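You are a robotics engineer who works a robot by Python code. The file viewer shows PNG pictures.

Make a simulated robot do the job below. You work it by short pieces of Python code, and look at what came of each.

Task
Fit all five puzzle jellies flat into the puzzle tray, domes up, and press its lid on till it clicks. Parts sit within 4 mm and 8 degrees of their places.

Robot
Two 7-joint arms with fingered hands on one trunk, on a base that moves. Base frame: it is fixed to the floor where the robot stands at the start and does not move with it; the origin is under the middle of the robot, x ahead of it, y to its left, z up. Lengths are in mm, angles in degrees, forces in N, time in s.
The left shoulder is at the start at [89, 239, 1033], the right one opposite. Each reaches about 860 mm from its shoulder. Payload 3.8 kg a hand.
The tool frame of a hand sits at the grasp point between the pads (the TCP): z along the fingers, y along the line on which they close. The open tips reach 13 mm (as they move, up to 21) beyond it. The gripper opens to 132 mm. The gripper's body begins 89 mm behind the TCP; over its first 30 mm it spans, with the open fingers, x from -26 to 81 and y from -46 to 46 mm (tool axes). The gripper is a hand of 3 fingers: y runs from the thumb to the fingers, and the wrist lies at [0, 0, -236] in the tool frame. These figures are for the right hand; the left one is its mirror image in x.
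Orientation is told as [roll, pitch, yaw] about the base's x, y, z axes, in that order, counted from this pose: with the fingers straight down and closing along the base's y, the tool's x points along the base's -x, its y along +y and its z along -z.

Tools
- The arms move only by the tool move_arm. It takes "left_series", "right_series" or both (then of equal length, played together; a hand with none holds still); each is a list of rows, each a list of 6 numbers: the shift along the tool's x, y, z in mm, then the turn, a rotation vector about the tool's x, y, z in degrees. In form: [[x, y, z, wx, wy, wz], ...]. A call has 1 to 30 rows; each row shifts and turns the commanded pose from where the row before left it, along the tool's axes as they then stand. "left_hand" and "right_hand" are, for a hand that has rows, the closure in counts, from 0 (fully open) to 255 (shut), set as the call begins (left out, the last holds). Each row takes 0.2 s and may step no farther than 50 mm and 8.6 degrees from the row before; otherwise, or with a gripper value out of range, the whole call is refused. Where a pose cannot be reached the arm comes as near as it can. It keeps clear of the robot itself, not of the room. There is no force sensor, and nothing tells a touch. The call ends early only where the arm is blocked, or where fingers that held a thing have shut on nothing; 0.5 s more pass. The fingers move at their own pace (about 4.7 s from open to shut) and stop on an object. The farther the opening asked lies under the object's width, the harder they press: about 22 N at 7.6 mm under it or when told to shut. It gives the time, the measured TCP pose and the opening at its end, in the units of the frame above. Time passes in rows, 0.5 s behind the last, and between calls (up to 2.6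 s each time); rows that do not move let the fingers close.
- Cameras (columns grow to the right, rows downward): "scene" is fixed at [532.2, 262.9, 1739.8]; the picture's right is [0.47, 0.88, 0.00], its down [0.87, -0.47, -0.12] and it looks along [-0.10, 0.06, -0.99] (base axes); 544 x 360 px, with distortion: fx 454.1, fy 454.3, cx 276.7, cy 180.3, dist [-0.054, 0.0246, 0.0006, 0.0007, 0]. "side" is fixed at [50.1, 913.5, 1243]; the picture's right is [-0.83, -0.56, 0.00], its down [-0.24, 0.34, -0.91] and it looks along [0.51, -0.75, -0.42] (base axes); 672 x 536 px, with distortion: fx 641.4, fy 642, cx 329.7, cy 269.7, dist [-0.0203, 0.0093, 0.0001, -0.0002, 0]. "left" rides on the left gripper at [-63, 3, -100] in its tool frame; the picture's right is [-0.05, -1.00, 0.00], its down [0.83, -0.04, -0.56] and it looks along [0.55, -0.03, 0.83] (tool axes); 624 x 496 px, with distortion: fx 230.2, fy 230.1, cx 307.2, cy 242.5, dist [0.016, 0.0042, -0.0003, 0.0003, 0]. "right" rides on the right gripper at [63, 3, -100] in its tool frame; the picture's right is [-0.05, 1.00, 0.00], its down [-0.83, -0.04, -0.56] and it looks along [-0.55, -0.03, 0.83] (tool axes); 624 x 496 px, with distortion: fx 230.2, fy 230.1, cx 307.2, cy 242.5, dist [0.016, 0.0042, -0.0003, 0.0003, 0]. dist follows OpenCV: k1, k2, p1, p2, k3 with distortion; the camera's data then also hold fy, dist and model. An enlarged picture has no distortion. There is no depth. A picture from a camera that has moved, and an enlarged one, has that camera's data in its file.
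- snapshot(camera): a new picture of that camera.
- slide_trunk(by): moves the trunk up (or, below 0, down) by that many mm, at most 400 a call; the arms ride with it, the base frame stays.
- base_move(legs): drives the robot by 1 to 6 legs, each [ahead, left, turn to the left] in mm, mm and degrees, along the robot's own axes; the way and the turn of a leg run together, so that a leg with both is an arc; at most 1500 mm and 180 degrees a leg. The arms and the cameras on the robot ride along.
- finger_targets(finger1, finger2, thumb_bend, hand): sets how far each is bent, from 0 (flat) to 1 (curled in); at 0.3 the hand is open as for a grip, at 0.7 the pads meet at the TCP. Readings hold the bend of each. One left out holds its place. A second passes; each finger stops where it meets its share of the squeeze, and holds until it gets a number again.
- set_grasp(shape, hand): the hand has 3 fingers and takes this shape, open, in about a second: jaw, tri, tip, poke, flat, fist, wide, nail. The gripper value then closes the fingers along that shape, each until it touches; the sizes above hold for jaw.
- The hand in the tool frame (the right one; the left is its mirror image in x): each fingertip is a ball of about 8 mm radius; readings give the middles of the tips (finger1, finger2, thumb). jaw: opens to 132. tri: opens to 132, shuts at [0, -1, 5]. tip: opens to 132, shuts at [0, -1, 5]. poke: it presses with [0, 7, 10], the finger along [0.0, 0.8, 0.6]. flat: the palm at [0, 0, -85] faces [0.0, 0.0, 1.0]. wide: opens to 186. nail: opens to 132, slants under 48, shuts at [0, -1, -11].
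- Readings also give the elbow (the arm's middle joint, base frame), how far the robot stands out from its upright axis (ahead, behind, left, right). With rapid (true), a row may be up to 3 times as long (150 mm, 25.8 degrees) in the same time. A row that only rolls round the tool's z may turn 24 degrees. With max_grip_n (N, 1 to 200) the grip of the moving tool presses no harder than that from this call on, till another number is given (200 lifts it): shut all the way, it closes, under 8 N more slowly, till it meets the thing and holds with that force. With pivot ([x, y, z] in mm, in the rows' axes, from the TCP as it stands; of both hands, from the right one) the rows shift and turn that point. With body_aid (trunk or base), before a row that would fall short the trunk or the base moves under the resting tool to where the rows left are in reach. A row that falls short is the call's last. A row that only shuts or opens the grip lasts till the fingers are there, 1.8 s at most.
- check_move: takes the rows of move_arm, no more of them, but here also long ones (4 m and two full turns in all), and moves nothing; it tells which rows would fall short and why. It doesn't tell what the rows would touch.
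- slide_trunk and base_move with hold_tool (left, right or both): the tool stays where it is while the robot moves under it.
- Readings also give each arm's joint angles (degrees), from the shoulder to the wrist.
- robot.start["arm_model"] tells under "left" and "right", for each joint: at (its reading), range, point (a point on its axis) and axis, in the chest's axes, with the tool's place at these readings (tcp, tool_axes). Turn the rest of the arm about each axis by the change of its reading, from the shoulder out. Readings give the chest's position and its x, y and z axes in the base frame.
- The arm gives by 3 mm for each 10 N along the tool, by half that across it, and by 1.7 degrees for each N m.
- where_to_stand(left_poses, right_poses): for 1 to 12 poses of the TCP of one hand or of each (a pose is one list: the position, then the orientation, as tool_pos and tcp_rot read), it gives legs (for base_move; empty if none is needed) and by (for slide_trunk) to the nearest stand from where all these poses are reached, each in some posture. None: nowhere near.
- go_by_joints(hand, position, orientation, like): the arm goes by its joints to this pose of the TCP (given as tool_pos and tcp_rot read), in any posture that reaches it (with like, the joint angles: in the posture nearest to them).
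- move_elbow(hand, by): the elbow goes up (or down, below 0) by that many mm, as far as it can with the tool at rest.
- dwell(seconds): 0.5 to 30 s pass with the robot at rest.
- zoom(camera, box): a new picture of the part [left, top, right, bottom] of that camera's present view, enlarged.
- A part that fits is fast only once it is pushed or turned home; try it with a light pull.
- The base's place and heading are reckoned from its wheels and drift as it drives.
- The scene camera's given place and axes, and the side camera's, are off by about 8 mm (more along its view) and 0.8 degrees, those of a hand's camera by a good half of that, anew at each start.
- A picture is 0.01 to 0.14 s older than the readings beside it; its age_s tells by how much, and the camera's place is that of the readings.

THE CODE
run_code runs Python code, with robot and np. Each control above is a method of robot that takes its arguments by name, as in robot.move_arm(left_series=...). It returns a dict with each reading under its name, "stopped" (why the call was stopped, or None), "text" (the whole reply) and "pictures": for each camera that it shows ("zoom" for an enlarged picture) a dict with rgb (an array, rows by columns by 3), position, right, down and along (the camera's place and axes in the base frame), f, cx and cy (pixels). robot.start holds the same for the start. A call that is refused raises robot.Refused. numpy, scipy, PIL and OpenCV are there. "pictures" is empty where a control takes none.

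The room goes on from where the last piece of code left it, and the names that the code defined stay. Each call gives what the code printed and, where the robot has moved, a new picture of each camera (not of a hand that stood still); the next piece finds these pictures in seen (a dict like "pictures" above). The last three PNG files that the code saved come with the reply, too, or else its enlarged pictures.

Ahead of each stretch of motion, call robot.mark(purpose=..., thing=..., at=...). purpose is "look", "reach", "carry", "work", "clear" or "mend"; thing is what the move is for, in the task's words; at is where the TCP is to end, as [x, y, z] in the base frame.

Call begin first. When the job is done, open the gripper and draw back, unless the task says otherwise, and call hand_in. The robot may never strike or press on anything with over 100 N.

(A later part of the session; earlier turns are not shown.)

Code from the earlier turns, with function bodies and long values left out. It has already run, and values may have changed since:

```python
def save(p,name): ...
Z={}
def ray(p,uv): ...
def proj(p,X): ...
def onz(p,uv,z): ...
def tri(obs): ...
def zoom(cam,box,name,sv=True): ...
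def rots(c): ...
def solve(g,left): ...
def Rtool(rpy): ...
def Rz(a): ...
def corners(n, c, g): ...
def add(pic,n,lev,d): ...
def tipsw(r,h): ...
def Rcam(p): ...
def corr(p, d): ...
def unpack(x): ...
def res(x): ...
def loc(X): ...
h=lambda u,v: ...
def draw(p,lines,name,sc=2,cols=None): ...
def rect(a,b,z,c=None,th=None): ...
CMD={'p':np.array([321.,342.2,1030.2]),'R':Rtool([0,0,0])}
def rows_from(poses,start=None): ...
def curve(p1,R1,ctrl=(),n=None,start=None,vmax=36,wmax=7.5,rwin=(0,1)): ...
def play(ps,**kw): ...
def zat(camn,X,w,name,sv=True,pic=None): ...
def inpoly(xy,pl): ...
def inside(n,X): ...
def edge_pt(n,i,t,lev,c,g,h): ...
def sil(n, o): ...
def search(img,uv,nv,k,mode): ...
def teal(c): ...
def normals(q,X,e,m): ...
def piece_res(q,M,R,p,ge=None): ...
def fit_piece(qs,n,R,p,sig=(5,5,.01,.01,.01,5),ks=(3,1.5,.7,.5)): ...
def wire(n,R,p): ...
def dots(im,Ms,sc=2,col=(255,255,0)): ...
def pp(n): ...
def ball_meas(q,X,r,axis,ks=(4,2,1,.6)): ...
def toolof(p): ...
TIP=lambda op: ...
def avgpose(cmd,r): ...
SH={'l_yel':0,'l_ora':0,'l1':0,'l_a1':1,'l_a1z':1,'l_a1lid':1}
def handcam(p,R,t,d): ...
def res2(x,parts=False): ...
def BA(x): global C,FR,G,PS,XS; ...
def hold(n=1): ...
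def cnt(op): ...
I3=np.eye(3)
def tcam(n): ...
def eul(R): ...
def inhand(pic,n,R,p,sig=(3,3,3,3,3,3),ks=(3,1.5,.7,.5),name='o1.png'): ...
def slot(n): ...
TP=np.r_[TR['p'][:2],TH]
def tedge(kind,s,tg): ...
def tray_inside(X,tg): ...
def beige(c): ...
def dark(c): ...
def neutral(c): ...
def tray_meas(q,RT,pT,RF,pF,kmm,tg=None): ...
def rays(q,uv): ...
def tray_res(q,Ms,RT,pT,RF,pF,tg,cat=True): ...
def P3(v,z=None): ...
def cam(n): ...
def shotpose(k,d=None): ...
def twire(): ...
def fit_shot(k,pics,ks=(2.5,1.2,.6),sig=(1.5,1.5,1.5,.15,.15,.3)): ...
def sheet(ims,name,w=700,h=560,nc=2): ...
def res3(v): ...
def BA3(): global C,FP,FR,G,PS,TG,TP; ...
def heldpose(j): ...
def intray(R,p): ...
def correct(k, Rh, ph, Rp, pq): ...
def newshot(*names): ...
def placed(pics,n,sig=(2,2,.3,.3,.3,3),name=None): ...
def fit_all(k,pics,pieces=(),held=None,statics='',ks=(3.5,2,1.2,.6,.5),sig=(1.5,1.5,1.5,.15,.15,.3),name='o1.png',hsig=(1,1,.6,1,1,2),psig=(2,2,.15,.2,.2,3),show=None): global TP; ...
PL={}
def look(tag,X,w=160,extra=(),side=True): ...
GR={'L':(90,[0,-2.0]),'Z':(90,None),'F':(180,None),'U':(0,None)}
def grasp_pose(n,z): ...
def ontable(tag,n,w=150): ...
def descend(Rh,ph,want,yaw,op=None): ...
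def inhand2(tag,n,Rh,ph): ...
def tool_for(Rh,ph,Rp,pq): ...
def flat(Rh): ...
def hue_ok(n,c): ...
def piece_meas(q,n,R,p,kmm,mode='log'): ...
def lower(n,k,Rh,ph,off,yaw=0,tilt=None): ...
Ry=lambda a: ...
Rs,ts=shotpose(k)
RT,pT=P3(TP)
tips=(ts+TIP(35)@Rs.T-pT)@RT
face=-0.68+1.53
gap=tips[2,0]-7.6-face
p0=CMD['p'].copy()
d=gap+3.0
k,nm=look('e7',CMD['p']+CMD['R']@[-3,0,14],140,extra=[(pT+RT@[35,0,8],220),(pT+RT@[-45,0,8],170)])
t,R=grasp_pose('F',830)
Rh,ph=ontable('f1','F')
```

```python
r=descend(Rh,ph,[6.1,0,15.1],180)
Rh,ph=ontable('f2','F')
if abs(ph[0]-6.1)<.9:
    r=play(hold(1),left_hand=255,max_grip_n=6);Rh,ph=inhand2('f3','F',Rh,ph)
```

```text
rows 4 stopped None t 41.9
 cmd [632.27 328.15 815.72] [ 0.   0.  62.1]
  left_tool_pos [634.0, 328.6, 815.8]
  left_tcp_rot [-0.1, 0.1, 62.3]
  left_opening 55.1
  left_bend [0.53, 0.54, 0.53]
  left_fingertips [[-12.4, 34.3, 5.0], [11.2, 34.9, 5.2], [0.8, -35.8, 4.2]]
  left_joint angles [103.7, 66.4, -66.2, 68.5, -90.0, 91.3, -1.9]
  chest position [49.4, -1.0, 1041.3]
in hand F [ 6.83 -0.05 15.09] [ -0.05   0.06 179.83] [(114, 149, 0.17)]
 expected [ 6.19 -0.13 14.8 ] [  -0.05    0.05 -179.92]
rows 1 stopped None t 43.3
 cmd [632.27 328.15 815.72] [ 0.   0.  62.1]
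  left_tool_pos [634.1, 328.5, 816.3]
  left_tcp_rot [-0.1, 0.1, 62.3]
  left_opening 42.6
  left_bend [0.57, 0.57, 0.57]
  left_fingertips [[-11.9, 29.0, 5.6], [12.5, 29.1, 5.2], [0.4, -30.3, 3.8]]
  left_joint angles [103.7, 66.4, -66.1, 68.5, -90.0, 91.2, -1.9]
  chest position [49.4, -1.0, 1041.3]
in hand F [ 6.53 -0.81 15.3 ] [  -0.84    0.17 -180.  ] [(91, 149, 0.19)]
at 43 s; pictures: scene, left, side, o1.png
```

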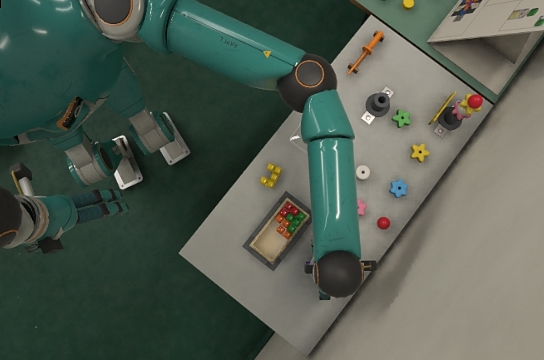

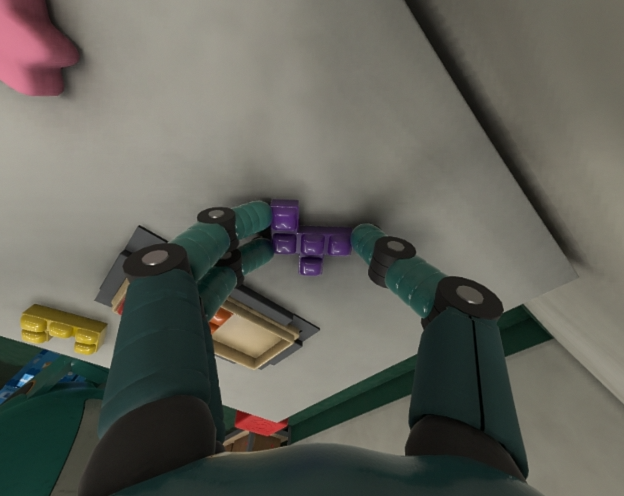

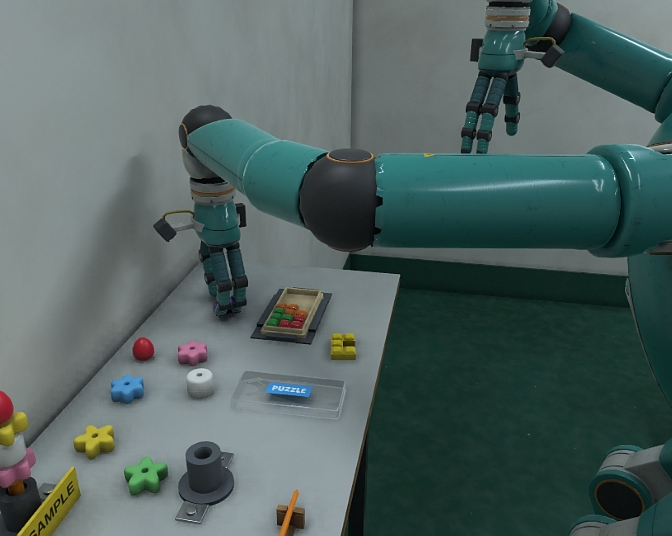

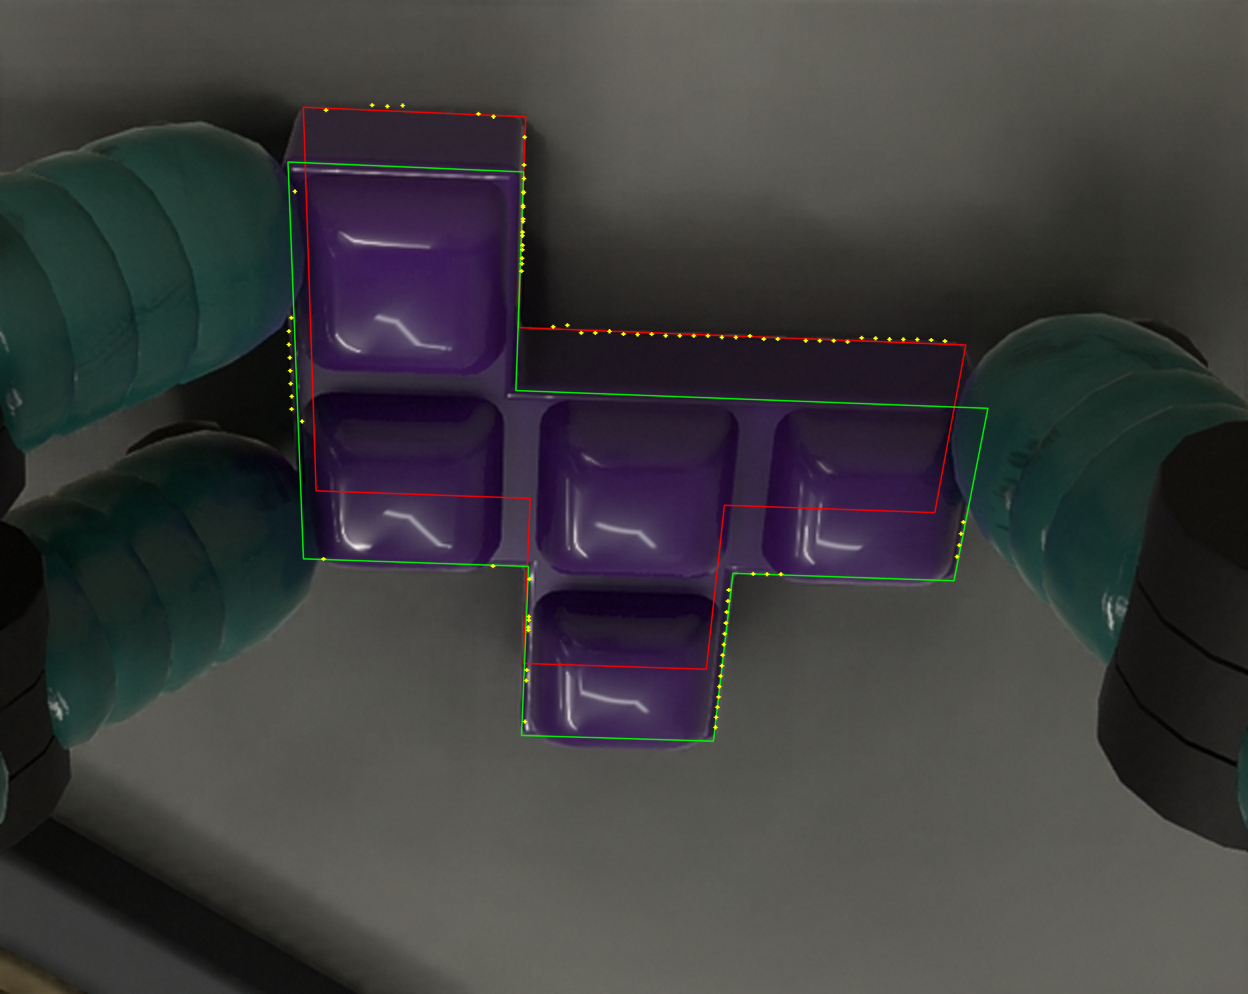

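```python
Rh=flat(Rh)
t,R=tool_for(Rh,ph,I3,slot('F')+[-1.5,-.5,20.5])
robot.mark(purpose='carry',thing='purple puzzle jelly',at=list(map(float,t-[0,0,10.5])))
r=play(curve(t,R,ctrl=[CMD['p']+[0,0,40],CMD['p']+[0,0,55],t+[0,0,35]],vmax=24,wmax=8.3,rwin=(.05,.98)))
RT,pT=P3(TP);OCC={'F':(I3,slot('F')+[-1.5,0,21])};PL['Z']=(Rz(-1),slot('Z')+[-2,.4,3.8])
k,nm=look('f4',CMD['p']+CMD['R']@[-6,0,12],160,extra=[(pT+RT@[-30,0,8],220),(pT+RT@[45,0,8],130)])
Rh2,ph2=fit_all(k,nm,'Z',held=('F',Rh,ph),hsig=(.3,.5,.3,.3,.3,1),psig=(.5,.5,.1,.1,.1,1))
```

```text
rows 10 stopped None t 45.7
 cmd [535.31 281.24 836.77] [  0.     0.   113.31]
  left_tool_pos [535.7, 281.0, 836.7]
  left_tcp_rot [0.2, -0.1, 113.2]
  left_opening 42.5
  left_bend [0.58, 0.58, 0.57]
  left_fingertips [[-11.9, 29.0, 5.6], [12.1, 27.7, 4.8], [0.2, -30.2, 3.8]]
  left_joint angles [101.2, 77.5, -63.2, 99.9, -86.1, 91.9, 69.9]
  chest position [49.5, -1.0, 1041.3]
shot [ 0.55 -0.44  1.57 -0.08 -0.01 -0.03] actual-cmd [ 0.75 -0.57  1.53] tray in fixture [-0.75  0.01] -0.02 rms 0.37 1108
  Z [-2.1   1.1   3.88] [ 0.03 -0.02 -0.59] [53, 3, 61, 0]
  F [-0.41  0.17 21.5 ] [-0.96  0.32  0.25] [119, 45, 74, 95]
  in hand [ 6.66 -1.03 15.83] [  -0.84    0.34 -179.69]
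at 46 s; pictures: scene, left, side, o1.png
```

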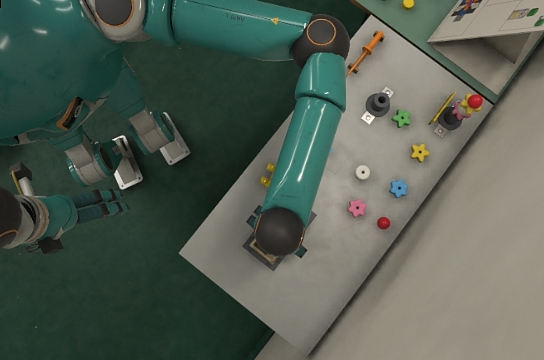

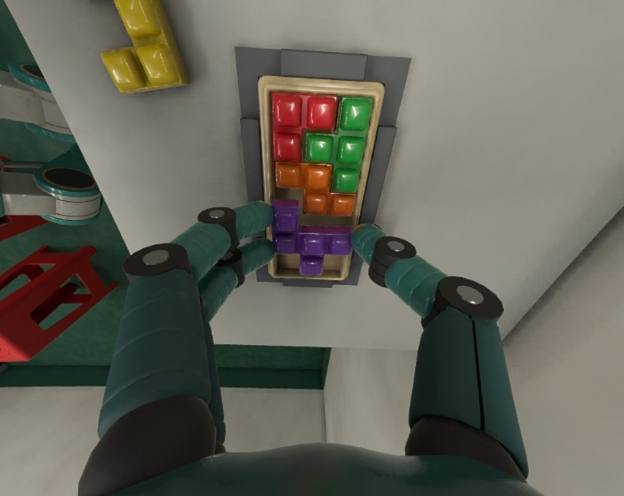

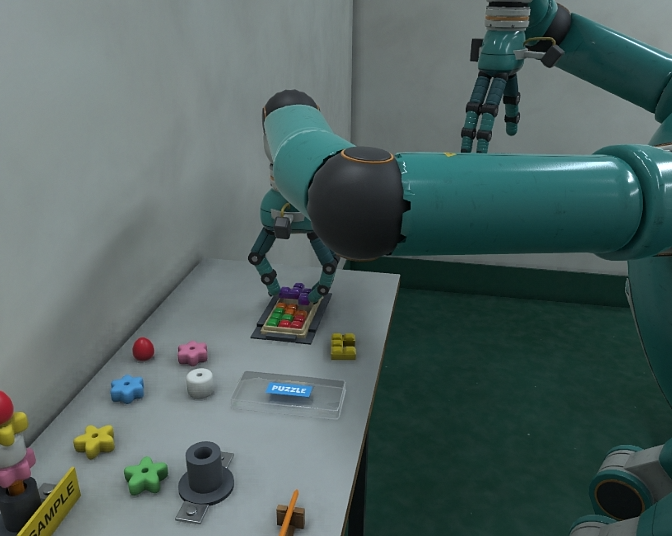

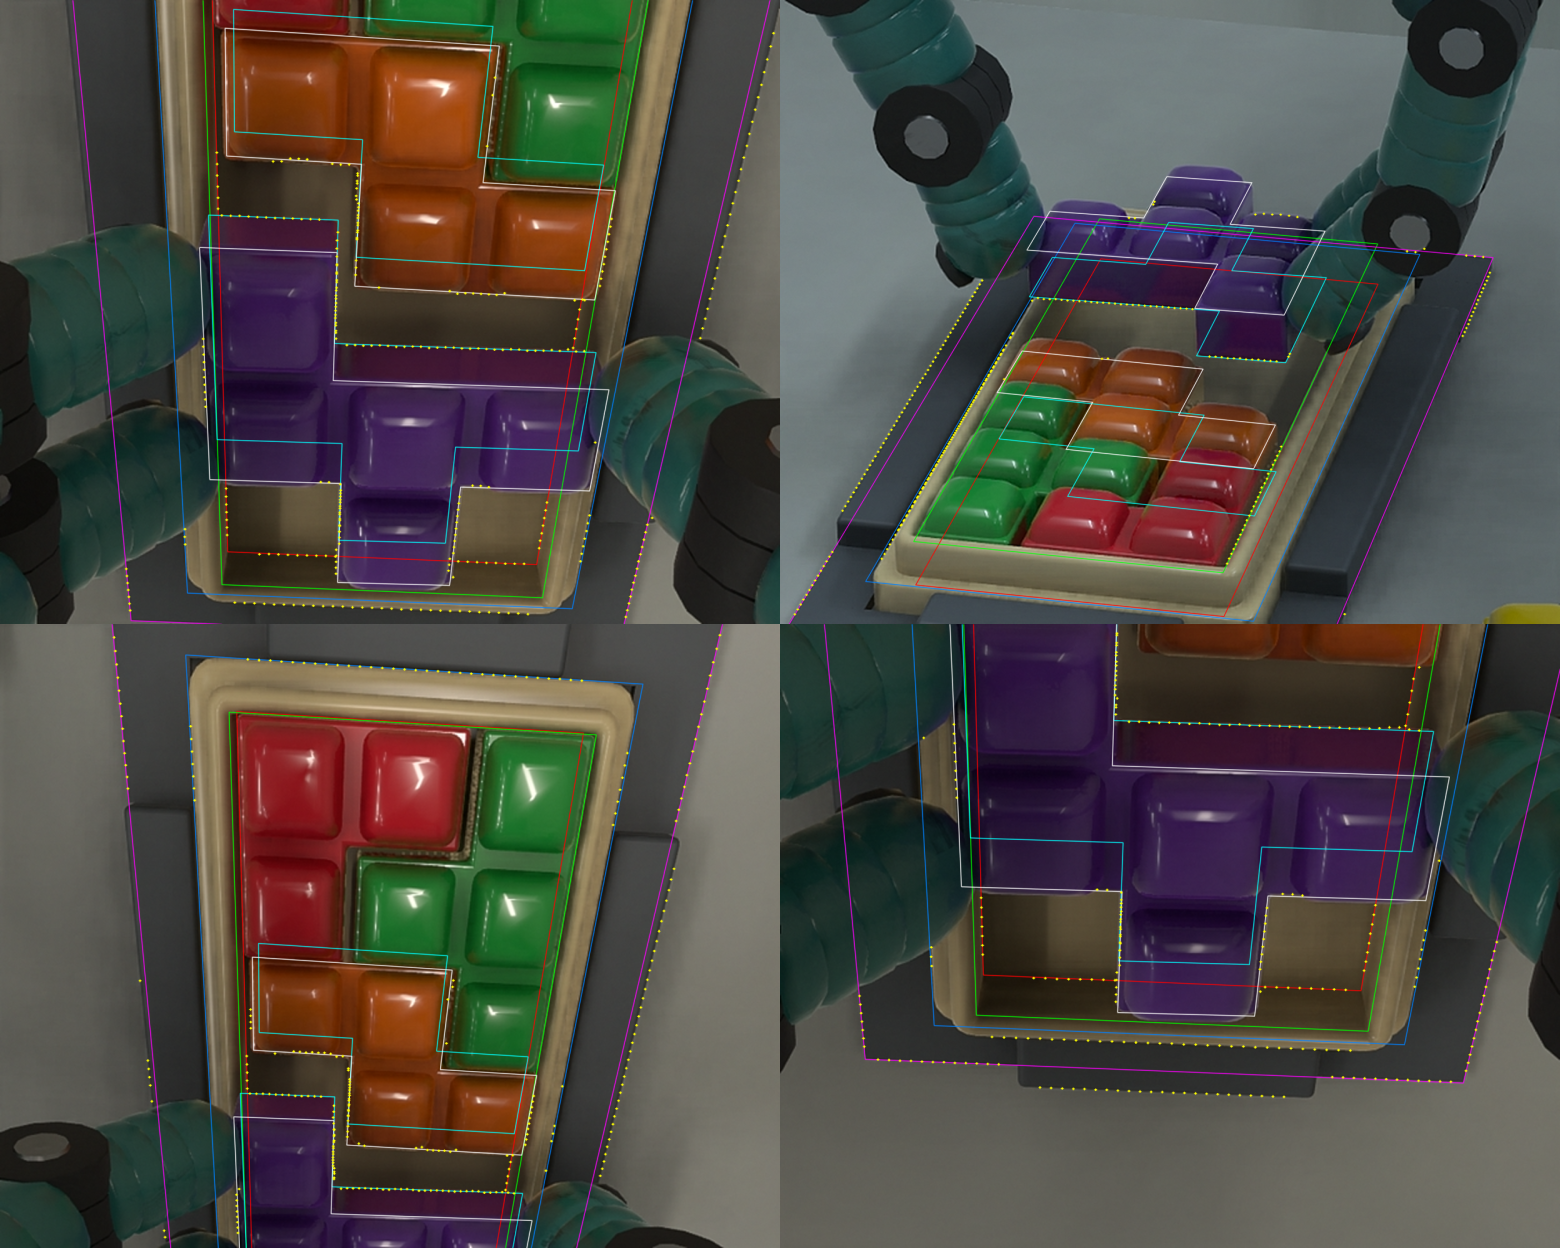

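```python
Rh,ph=Rh2,ph2
r=lower('F',k,Rh,ph,[-1.8,.1,9.7])
OCC={'F':(I3,slot('F')+[-1.8,0,10])}
k,nm=look('f5',CMD['p']+CMD['R']@[0,0,12],160,extra=[(pT+RT@[-30,0,8],220)])
Rh2,ph2=fit_all(k,nm,'',held=('F',Rh,ph),hsig=(.1,.3,.1,.2,.2,.5),ks=(1.5,1.2,.6,.5),show=2)
```

```text
rows 4 stopped None t 46.8
 cmd [534.72 282.51 824.96] [ -0.    -0.   113.06]
  left_tool_pos [534.5, 281.6, 823.9]
  left_tcp_rot [0.2, -0.1, 113.1]
  left_opening 42.5
  left_bend [0.58, 0.58, 0.57]
  left_fingertips [[-11.9, 29.0, 5.6], [12.1, 27.7, 4.8], [0.2, -30.2, 3.8]]
  left_joint angles [100.9, 77.6, -65.5, 100.1, -86.5, 89.6, 69.8]
  chest position [47.4, 0.6, 1041.0]
shot [ 0.66 -0.49  0.89  0.02  0.02  0.07] actual-cmd [ 0.55 -0.94  0.36] tray in fixture [-0.55  0.01] -0.0 rms 0.28 639
  F [-1.8  -0.16  8.49] [-0.97  0.47  0.11] [70, 6, 30]
  in hand [ 6.62 -1.07 15.86] [  -0.87    0.39 -179.75]
at 47 s; pictures: scene, left, side, o1.png
```

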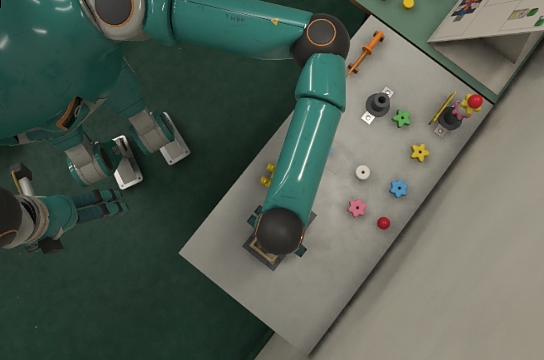

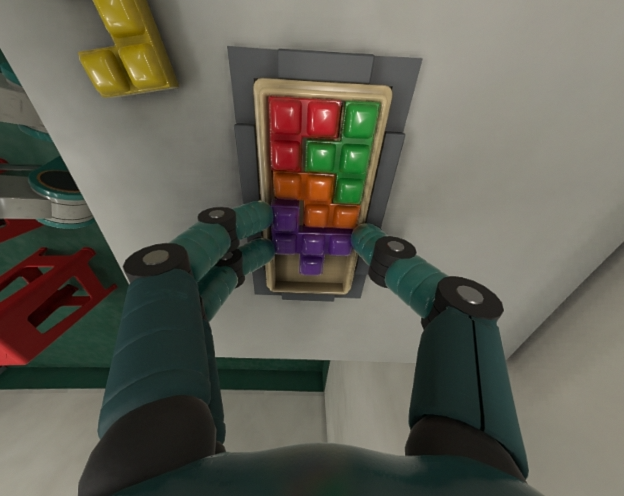

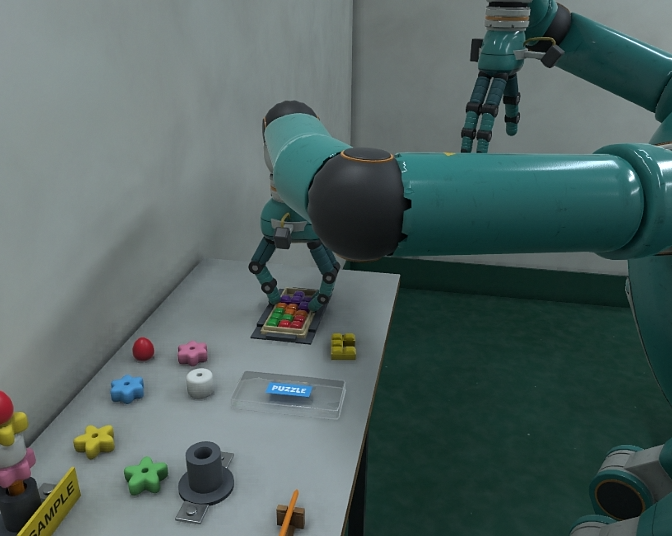

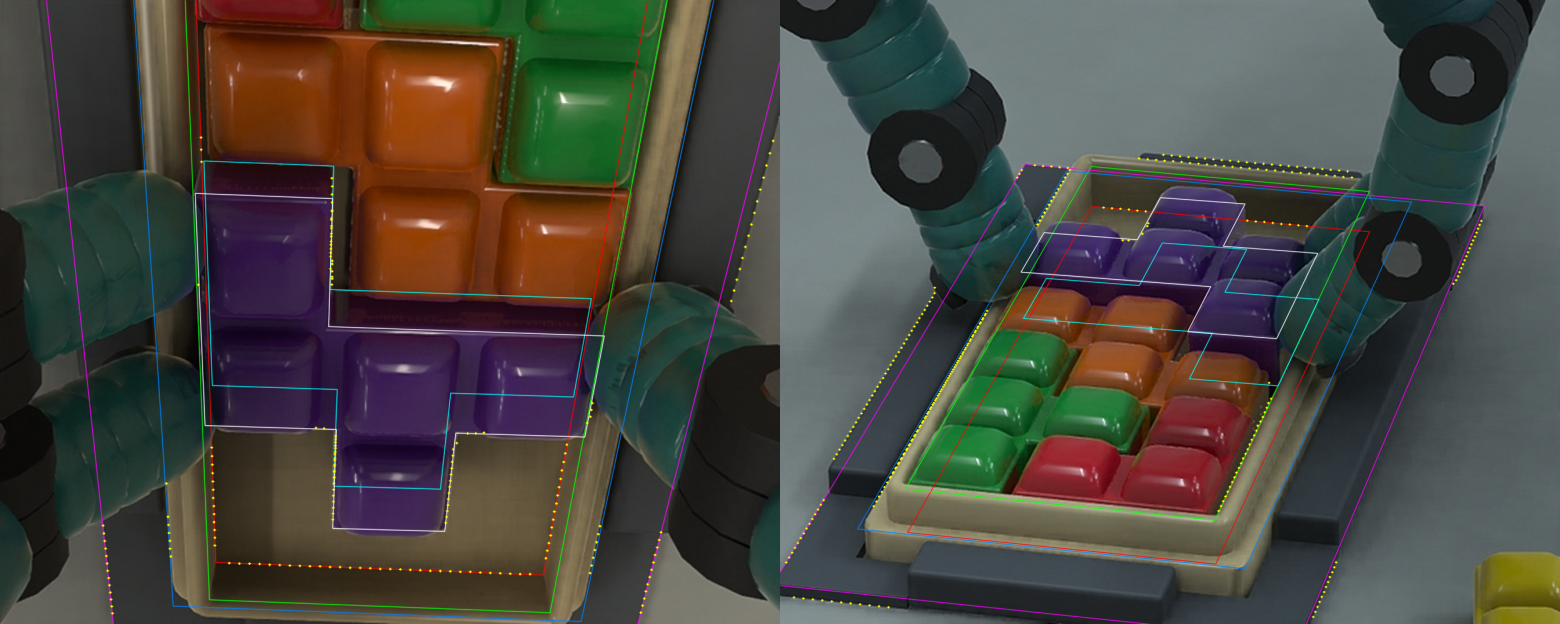

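```python
robot.mark(purpose='clear',thing='purple puzzle jelly',at=list(map(float,CMD['p'])))
r=play(hold(1),left_hand=cnt(54))
OCC={};PL['F']=(I3,slot('F')+[-1.8,0,3.8])
k,nm=look('f6',CMD['p']+CMD['R']@[0,0,12],160,extra=[(pT+RT@[-30,0,8],220)])
fit_all(k,nm,'F',ks=(2,1.2,.6,.5),show=2)
```

```text
rows 1 stopped None t 48.0
 cmd [534.72 282.51 824.96] [ -0.    -0.   113.06]
  left_tool_pos [534.6, 281.5, 824.0]
  left_tcp_rot [0.2, -0.1, 113.1]
  left_opening 52.9
  left_bend [0.54, 0.54, 0.54]
  left_fingertips [[-11.7, 33.7, 5.4], [11.7, 34.0, 4.9], [0.1, -35.9, 3.8]]
  left_joint angles [100.9, 77.6, -65.5, 100.1, -86.5, 89.6, 69.8]
  chest position [47.4, 0.6, 1041.0]
shot [ 0.73 -0.59  0.93  0.01 -0.02  0.08] actual-cmd [ 0.67 -1.09  0.45] tray in fixture [-0.58  0.02] -0.0 rms 0.36 750
  F [-1.48  0.9   3.81] [-0.05  0.03 -0.1 ] [99, 10, 56]
at 48 s; pictures: scene, left, side, o1.png
```

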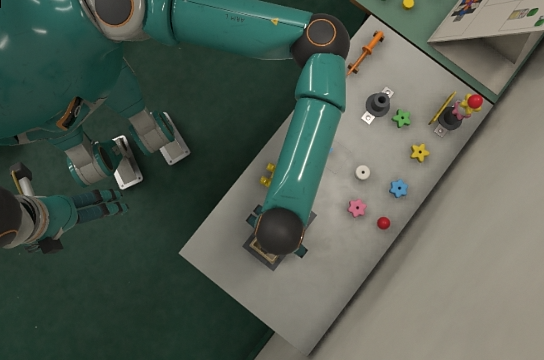

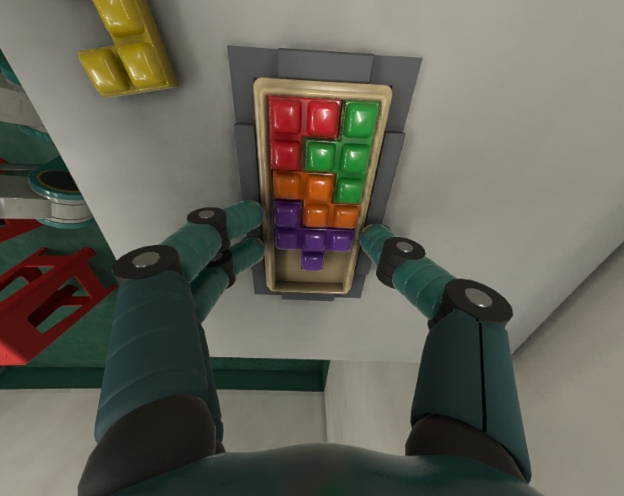

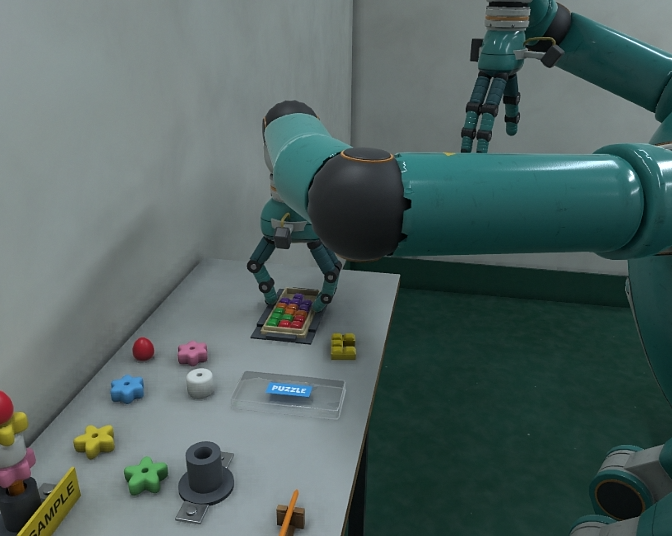

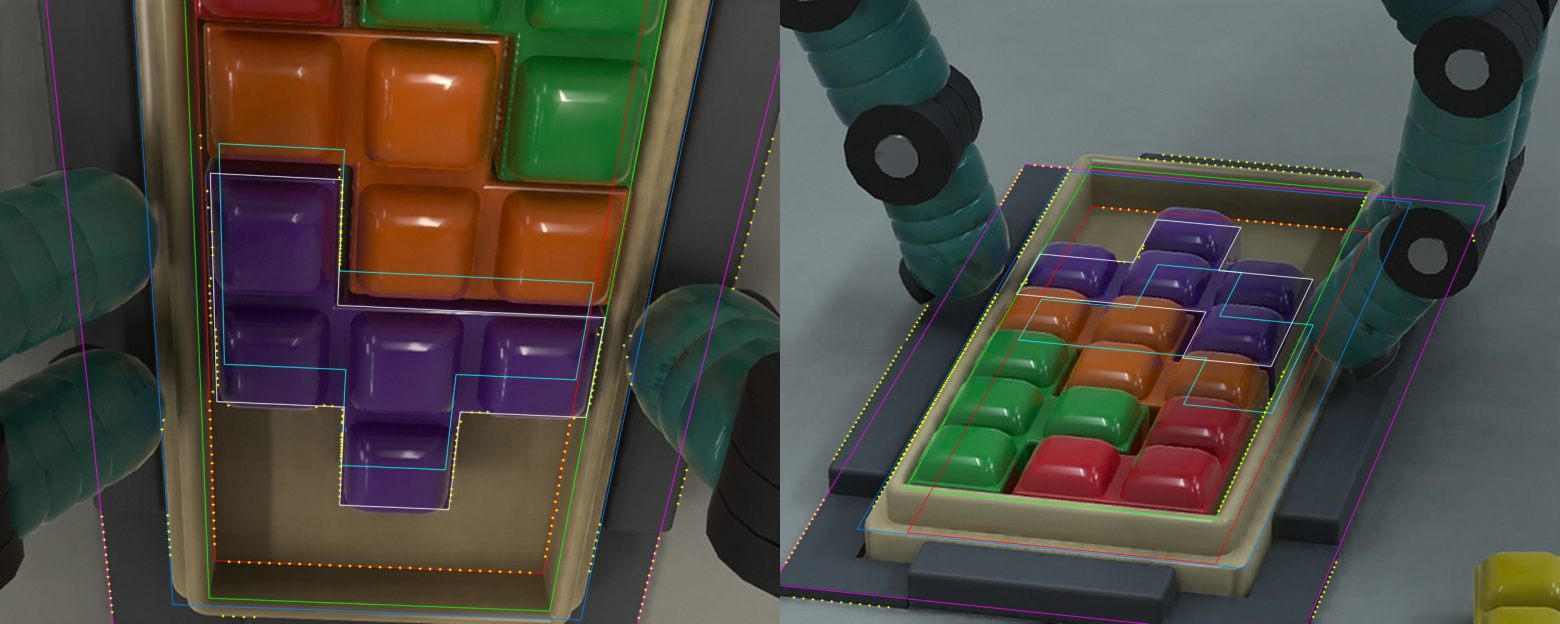

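```python
GR['U']=(0,[0,0]);t,R=grasp_pose('U',830)
robot.mark(purpose='reach',thing='yellow puzzle jelly',at=[float(t[0]),float(t[1]),815.5])
r=play(curve(t,R,ctrl=[CMD['p']+[0,0,42],CMD['p']+[0,0,50],t+[0,0,50],t+[0,0,25]],vmax=26,wmax=8.4,rwin=(.09,.97)))
Rh,ph=ontable('g1','U')
```

```text
rows 16 stopped None t 51.5
 cmd [424.9  326.69 830.  ] [ 0.    0.   34.12]
  left_tool_pos [426.1, 326.4, 830.4]
  left_tcp_rot [-0.1, 0.1, 34.4]
  left_opening 53.2
  left_bend [0.54, 0.54, 0.54]
  left_fingertips [[-11.7, 33.7, 5.4], [11.7, 34.0, 4.9], [0.1, -35.9, 3.8]]
  left_joint angles [90.2, 98.2, -58.7, 123.6, -82.1, 83.7, -6.1]
  chest position [47.5, 0.6, 1041.0]
in hand U [ 0.72  0.85 29.18] [ 0.1  -0.05 -0.12] [(106, 143, 0.12)]
 expected [ 0.39  0.48 29.23] [ 0.05 -0.05 -0.14]
at 52 s; pictures: scene, left, side, o1.png
```

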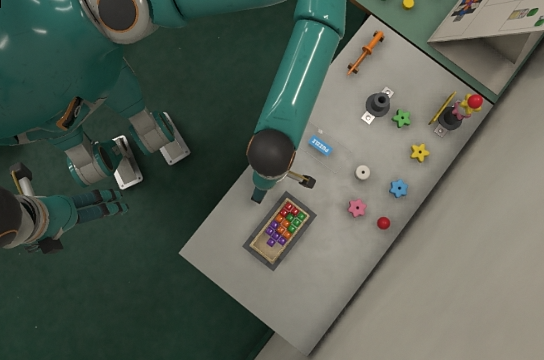

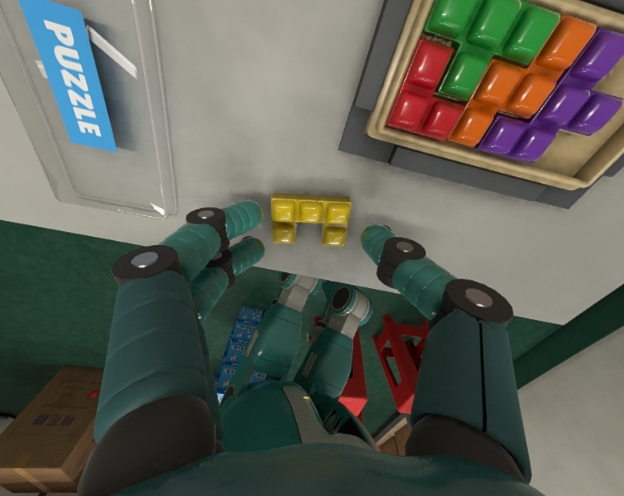

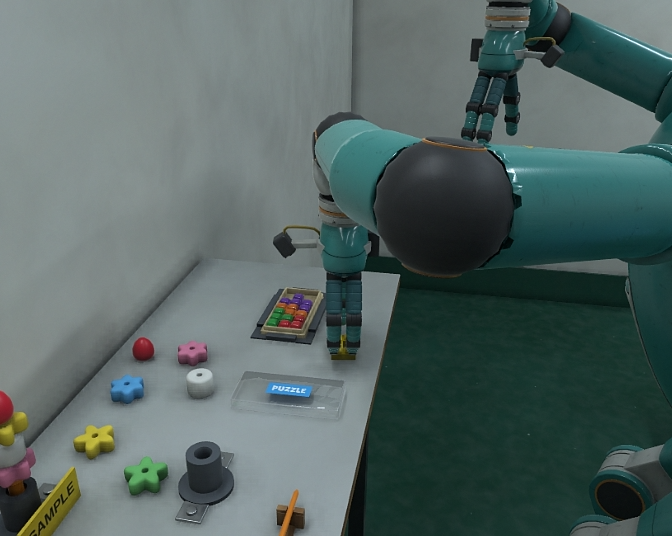

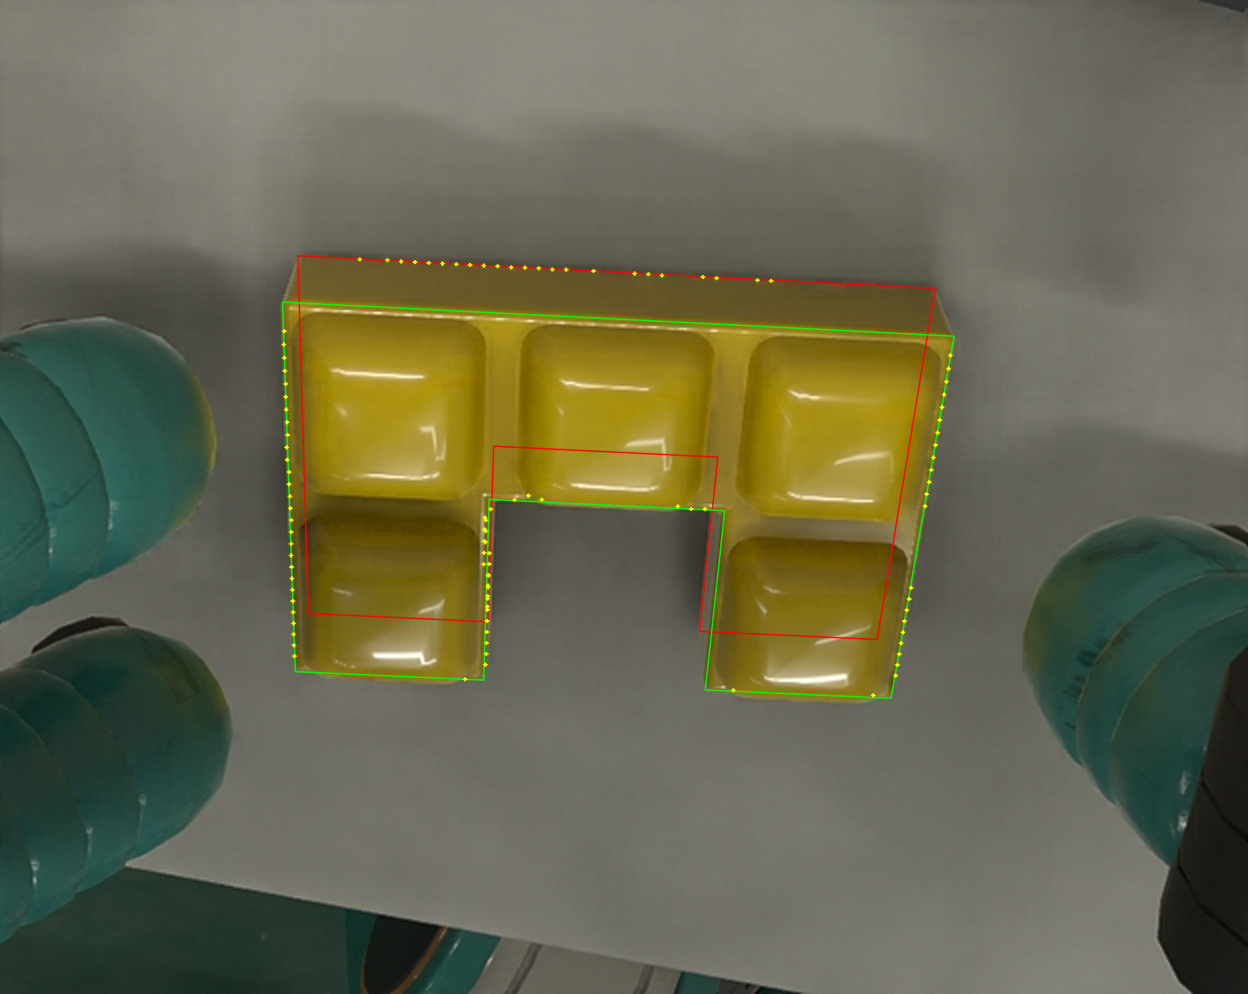

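```python
zoom('left',[0,0,290,230],'l_g1lid',False);SH['l_g1lid']=SH['l_g1'];zoom('left',[334,0,624,230],'l_g1t',False);SH['l_g1t']=SH['l_g1']
r=descend(Rh,ph,[0,-.2,15.3],0)
Rh,ph=ontable('g2','U')
if abs(ph[0])<1.5:
    r=play(hold(1),left_hand=255,max_grip_n=6);Rh,ph=inhand2('g3','U',Rh,ph)
```

```text
rows 4 stopped None t 52.7
 cmd [423.71 327.16 816.12] [ 0.  0. 34.]
  left_tool_pos [425.4, 327.4, 816.3]
  left_tcp_rot [0.1, 0.0, 33.8]
  left_opening 53.2
  left_bend [0.54, 0.54, 0.54]
  left_fingertips [[-11.7, 33.7, 5.4], [11.7, 34.0, 4.9], [0.1, -35.9, 3.8]]
  left_joint angles [88.5, 98.0, -59.4, 124.1, -83.7, 81.9, -6.2]
  chest position [47.4, 0.6, 1041.0]
in hand U [-0.36 -0.51 15.71] [ 0.01 -0.01  0.26] [(110, 142, 0.1)]
 expected [ 0.05 -0.69 15.24] [-0.05  0.    0.22]
rows 1 stopped None t 54.0
 cmd [423.71 327.16 816.12] [ 0.  0. 34.]
  left_tool_pos [425.4, 327.3, 816.5]
  left_tcp_rot [0.1, 0.0, 33.8]
  left_opening 42.1
  left_bend [0.57, 0.57, 0.57]
  left_fingertips [[-12.4, 28.4, 4.6], [12.2, 29.0, 5.2], [0.4, -29.6, 4.1]]
  left_joint angles [88.6, 98.0, -59.4, 124.1, -83.7, 81.9, -6.2]
  chest position [47.4, 0.6, 1041.0]
in hand U [-0.59 -0.24 15.62] [0.55 0.09 0.17] [(92, 142, 0.09)]
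at 54 s; pictures: scene, left, side, o1.png
```

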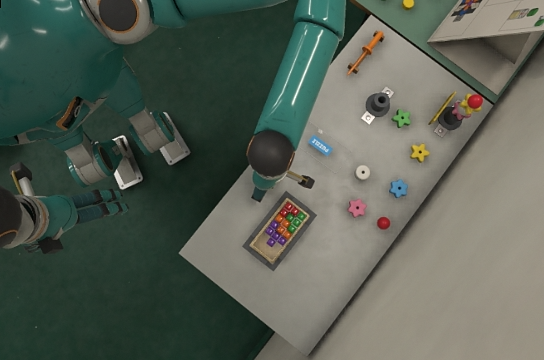

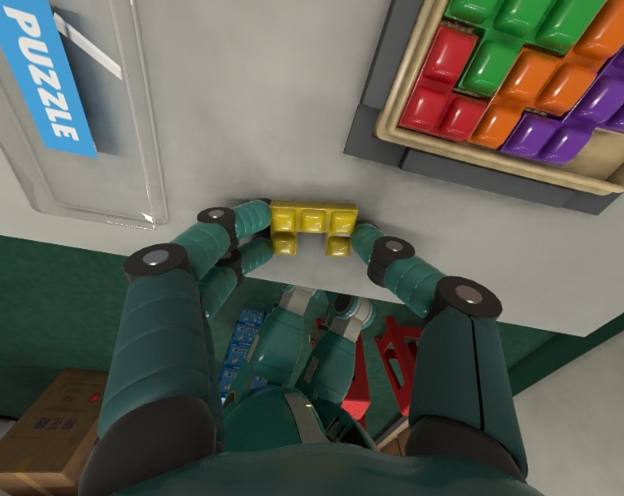

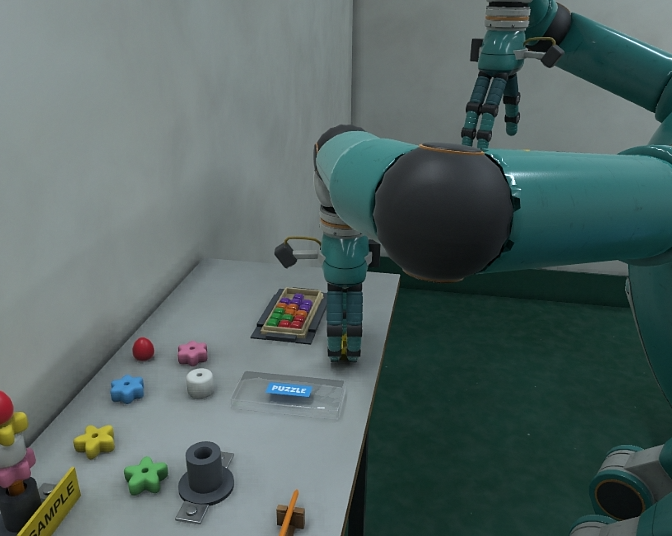

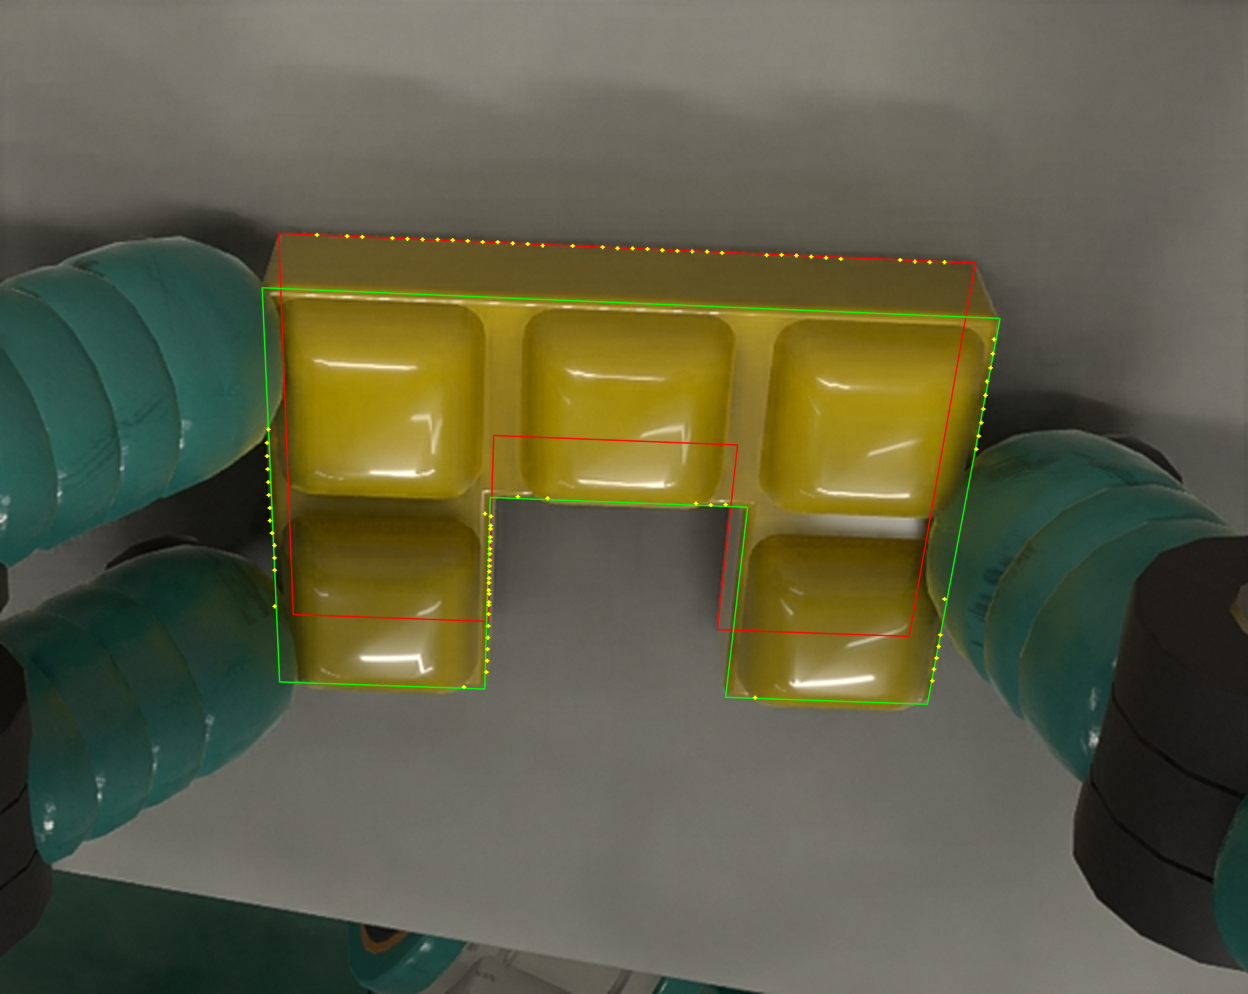

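```python
Rh=flat(Rh)
t,R=tool_for(Rh,ph,I3,slot('U')+[-1.4,-.1,20.5])
robot.mark(purpose='carry',thing='yellow puzzle jelly',at=list(map(float,t-[0,0,11])))
r=play(curve(t,R,ctrl=[CMD['p']+[0,0,45],CMD['p']+[0,0,55],t+[0,0,35]],vmax=24,wmax=8.4,rwin=(.04,.99)))
RT,pT=P3(TP);OCC={'U':(I3,slot('U')+[-.7,0.3,21])}
k,nm=look('g4',CMD['p']+CMD['R']@[-3,0,14],160,extra=[(pT+RT@[50,0,8],190),(pT+RT@[-25,0,8],130)])
Rh2,ph2=fit_all(k,nm,'',held=('U',Rh,ph),hsig=(.3,.5,.3,.3,.3,1))
```

```text
rows 19 stopped None t 58.1
 cmd [548.52 254.18 837.09] [  0.     0.   -66.88]
  left_tool_pos [549.9, 255.1, 836.0]
  left_tcp_rot [0.2, 0.1, -66.9]
  left_opening 41.8
  left_bend [0.57, 0.57, 0.57]
  left_fingertips [[-12.4, 28.4, 4.6], [12.2, 29.0, 5.2], [0.4, -29.6, 4.1]]
  left_joint angles [101.4, 72.0, -61.2, 96.9, -88.4, 94.4, -108.2]
  chest position [48.6, 0.1, 1039.8]
shot [ 1.19 -0.13  0.95  0.12  0.06 -0.02] actual-cmd [1.88 0.33 0.41] tray in fixture [-0.71 -0.04] 0.0 rms 0.33 920
  U [-1.07  1.59 20.37] [0.05 0.39 0.17] [97, 39, 95, 23]
  in hand [-0.41 -0.48 16.15] [-0.04  0.21  0.38]
at 58 s; pictures: scene, left, side, o1.png
```

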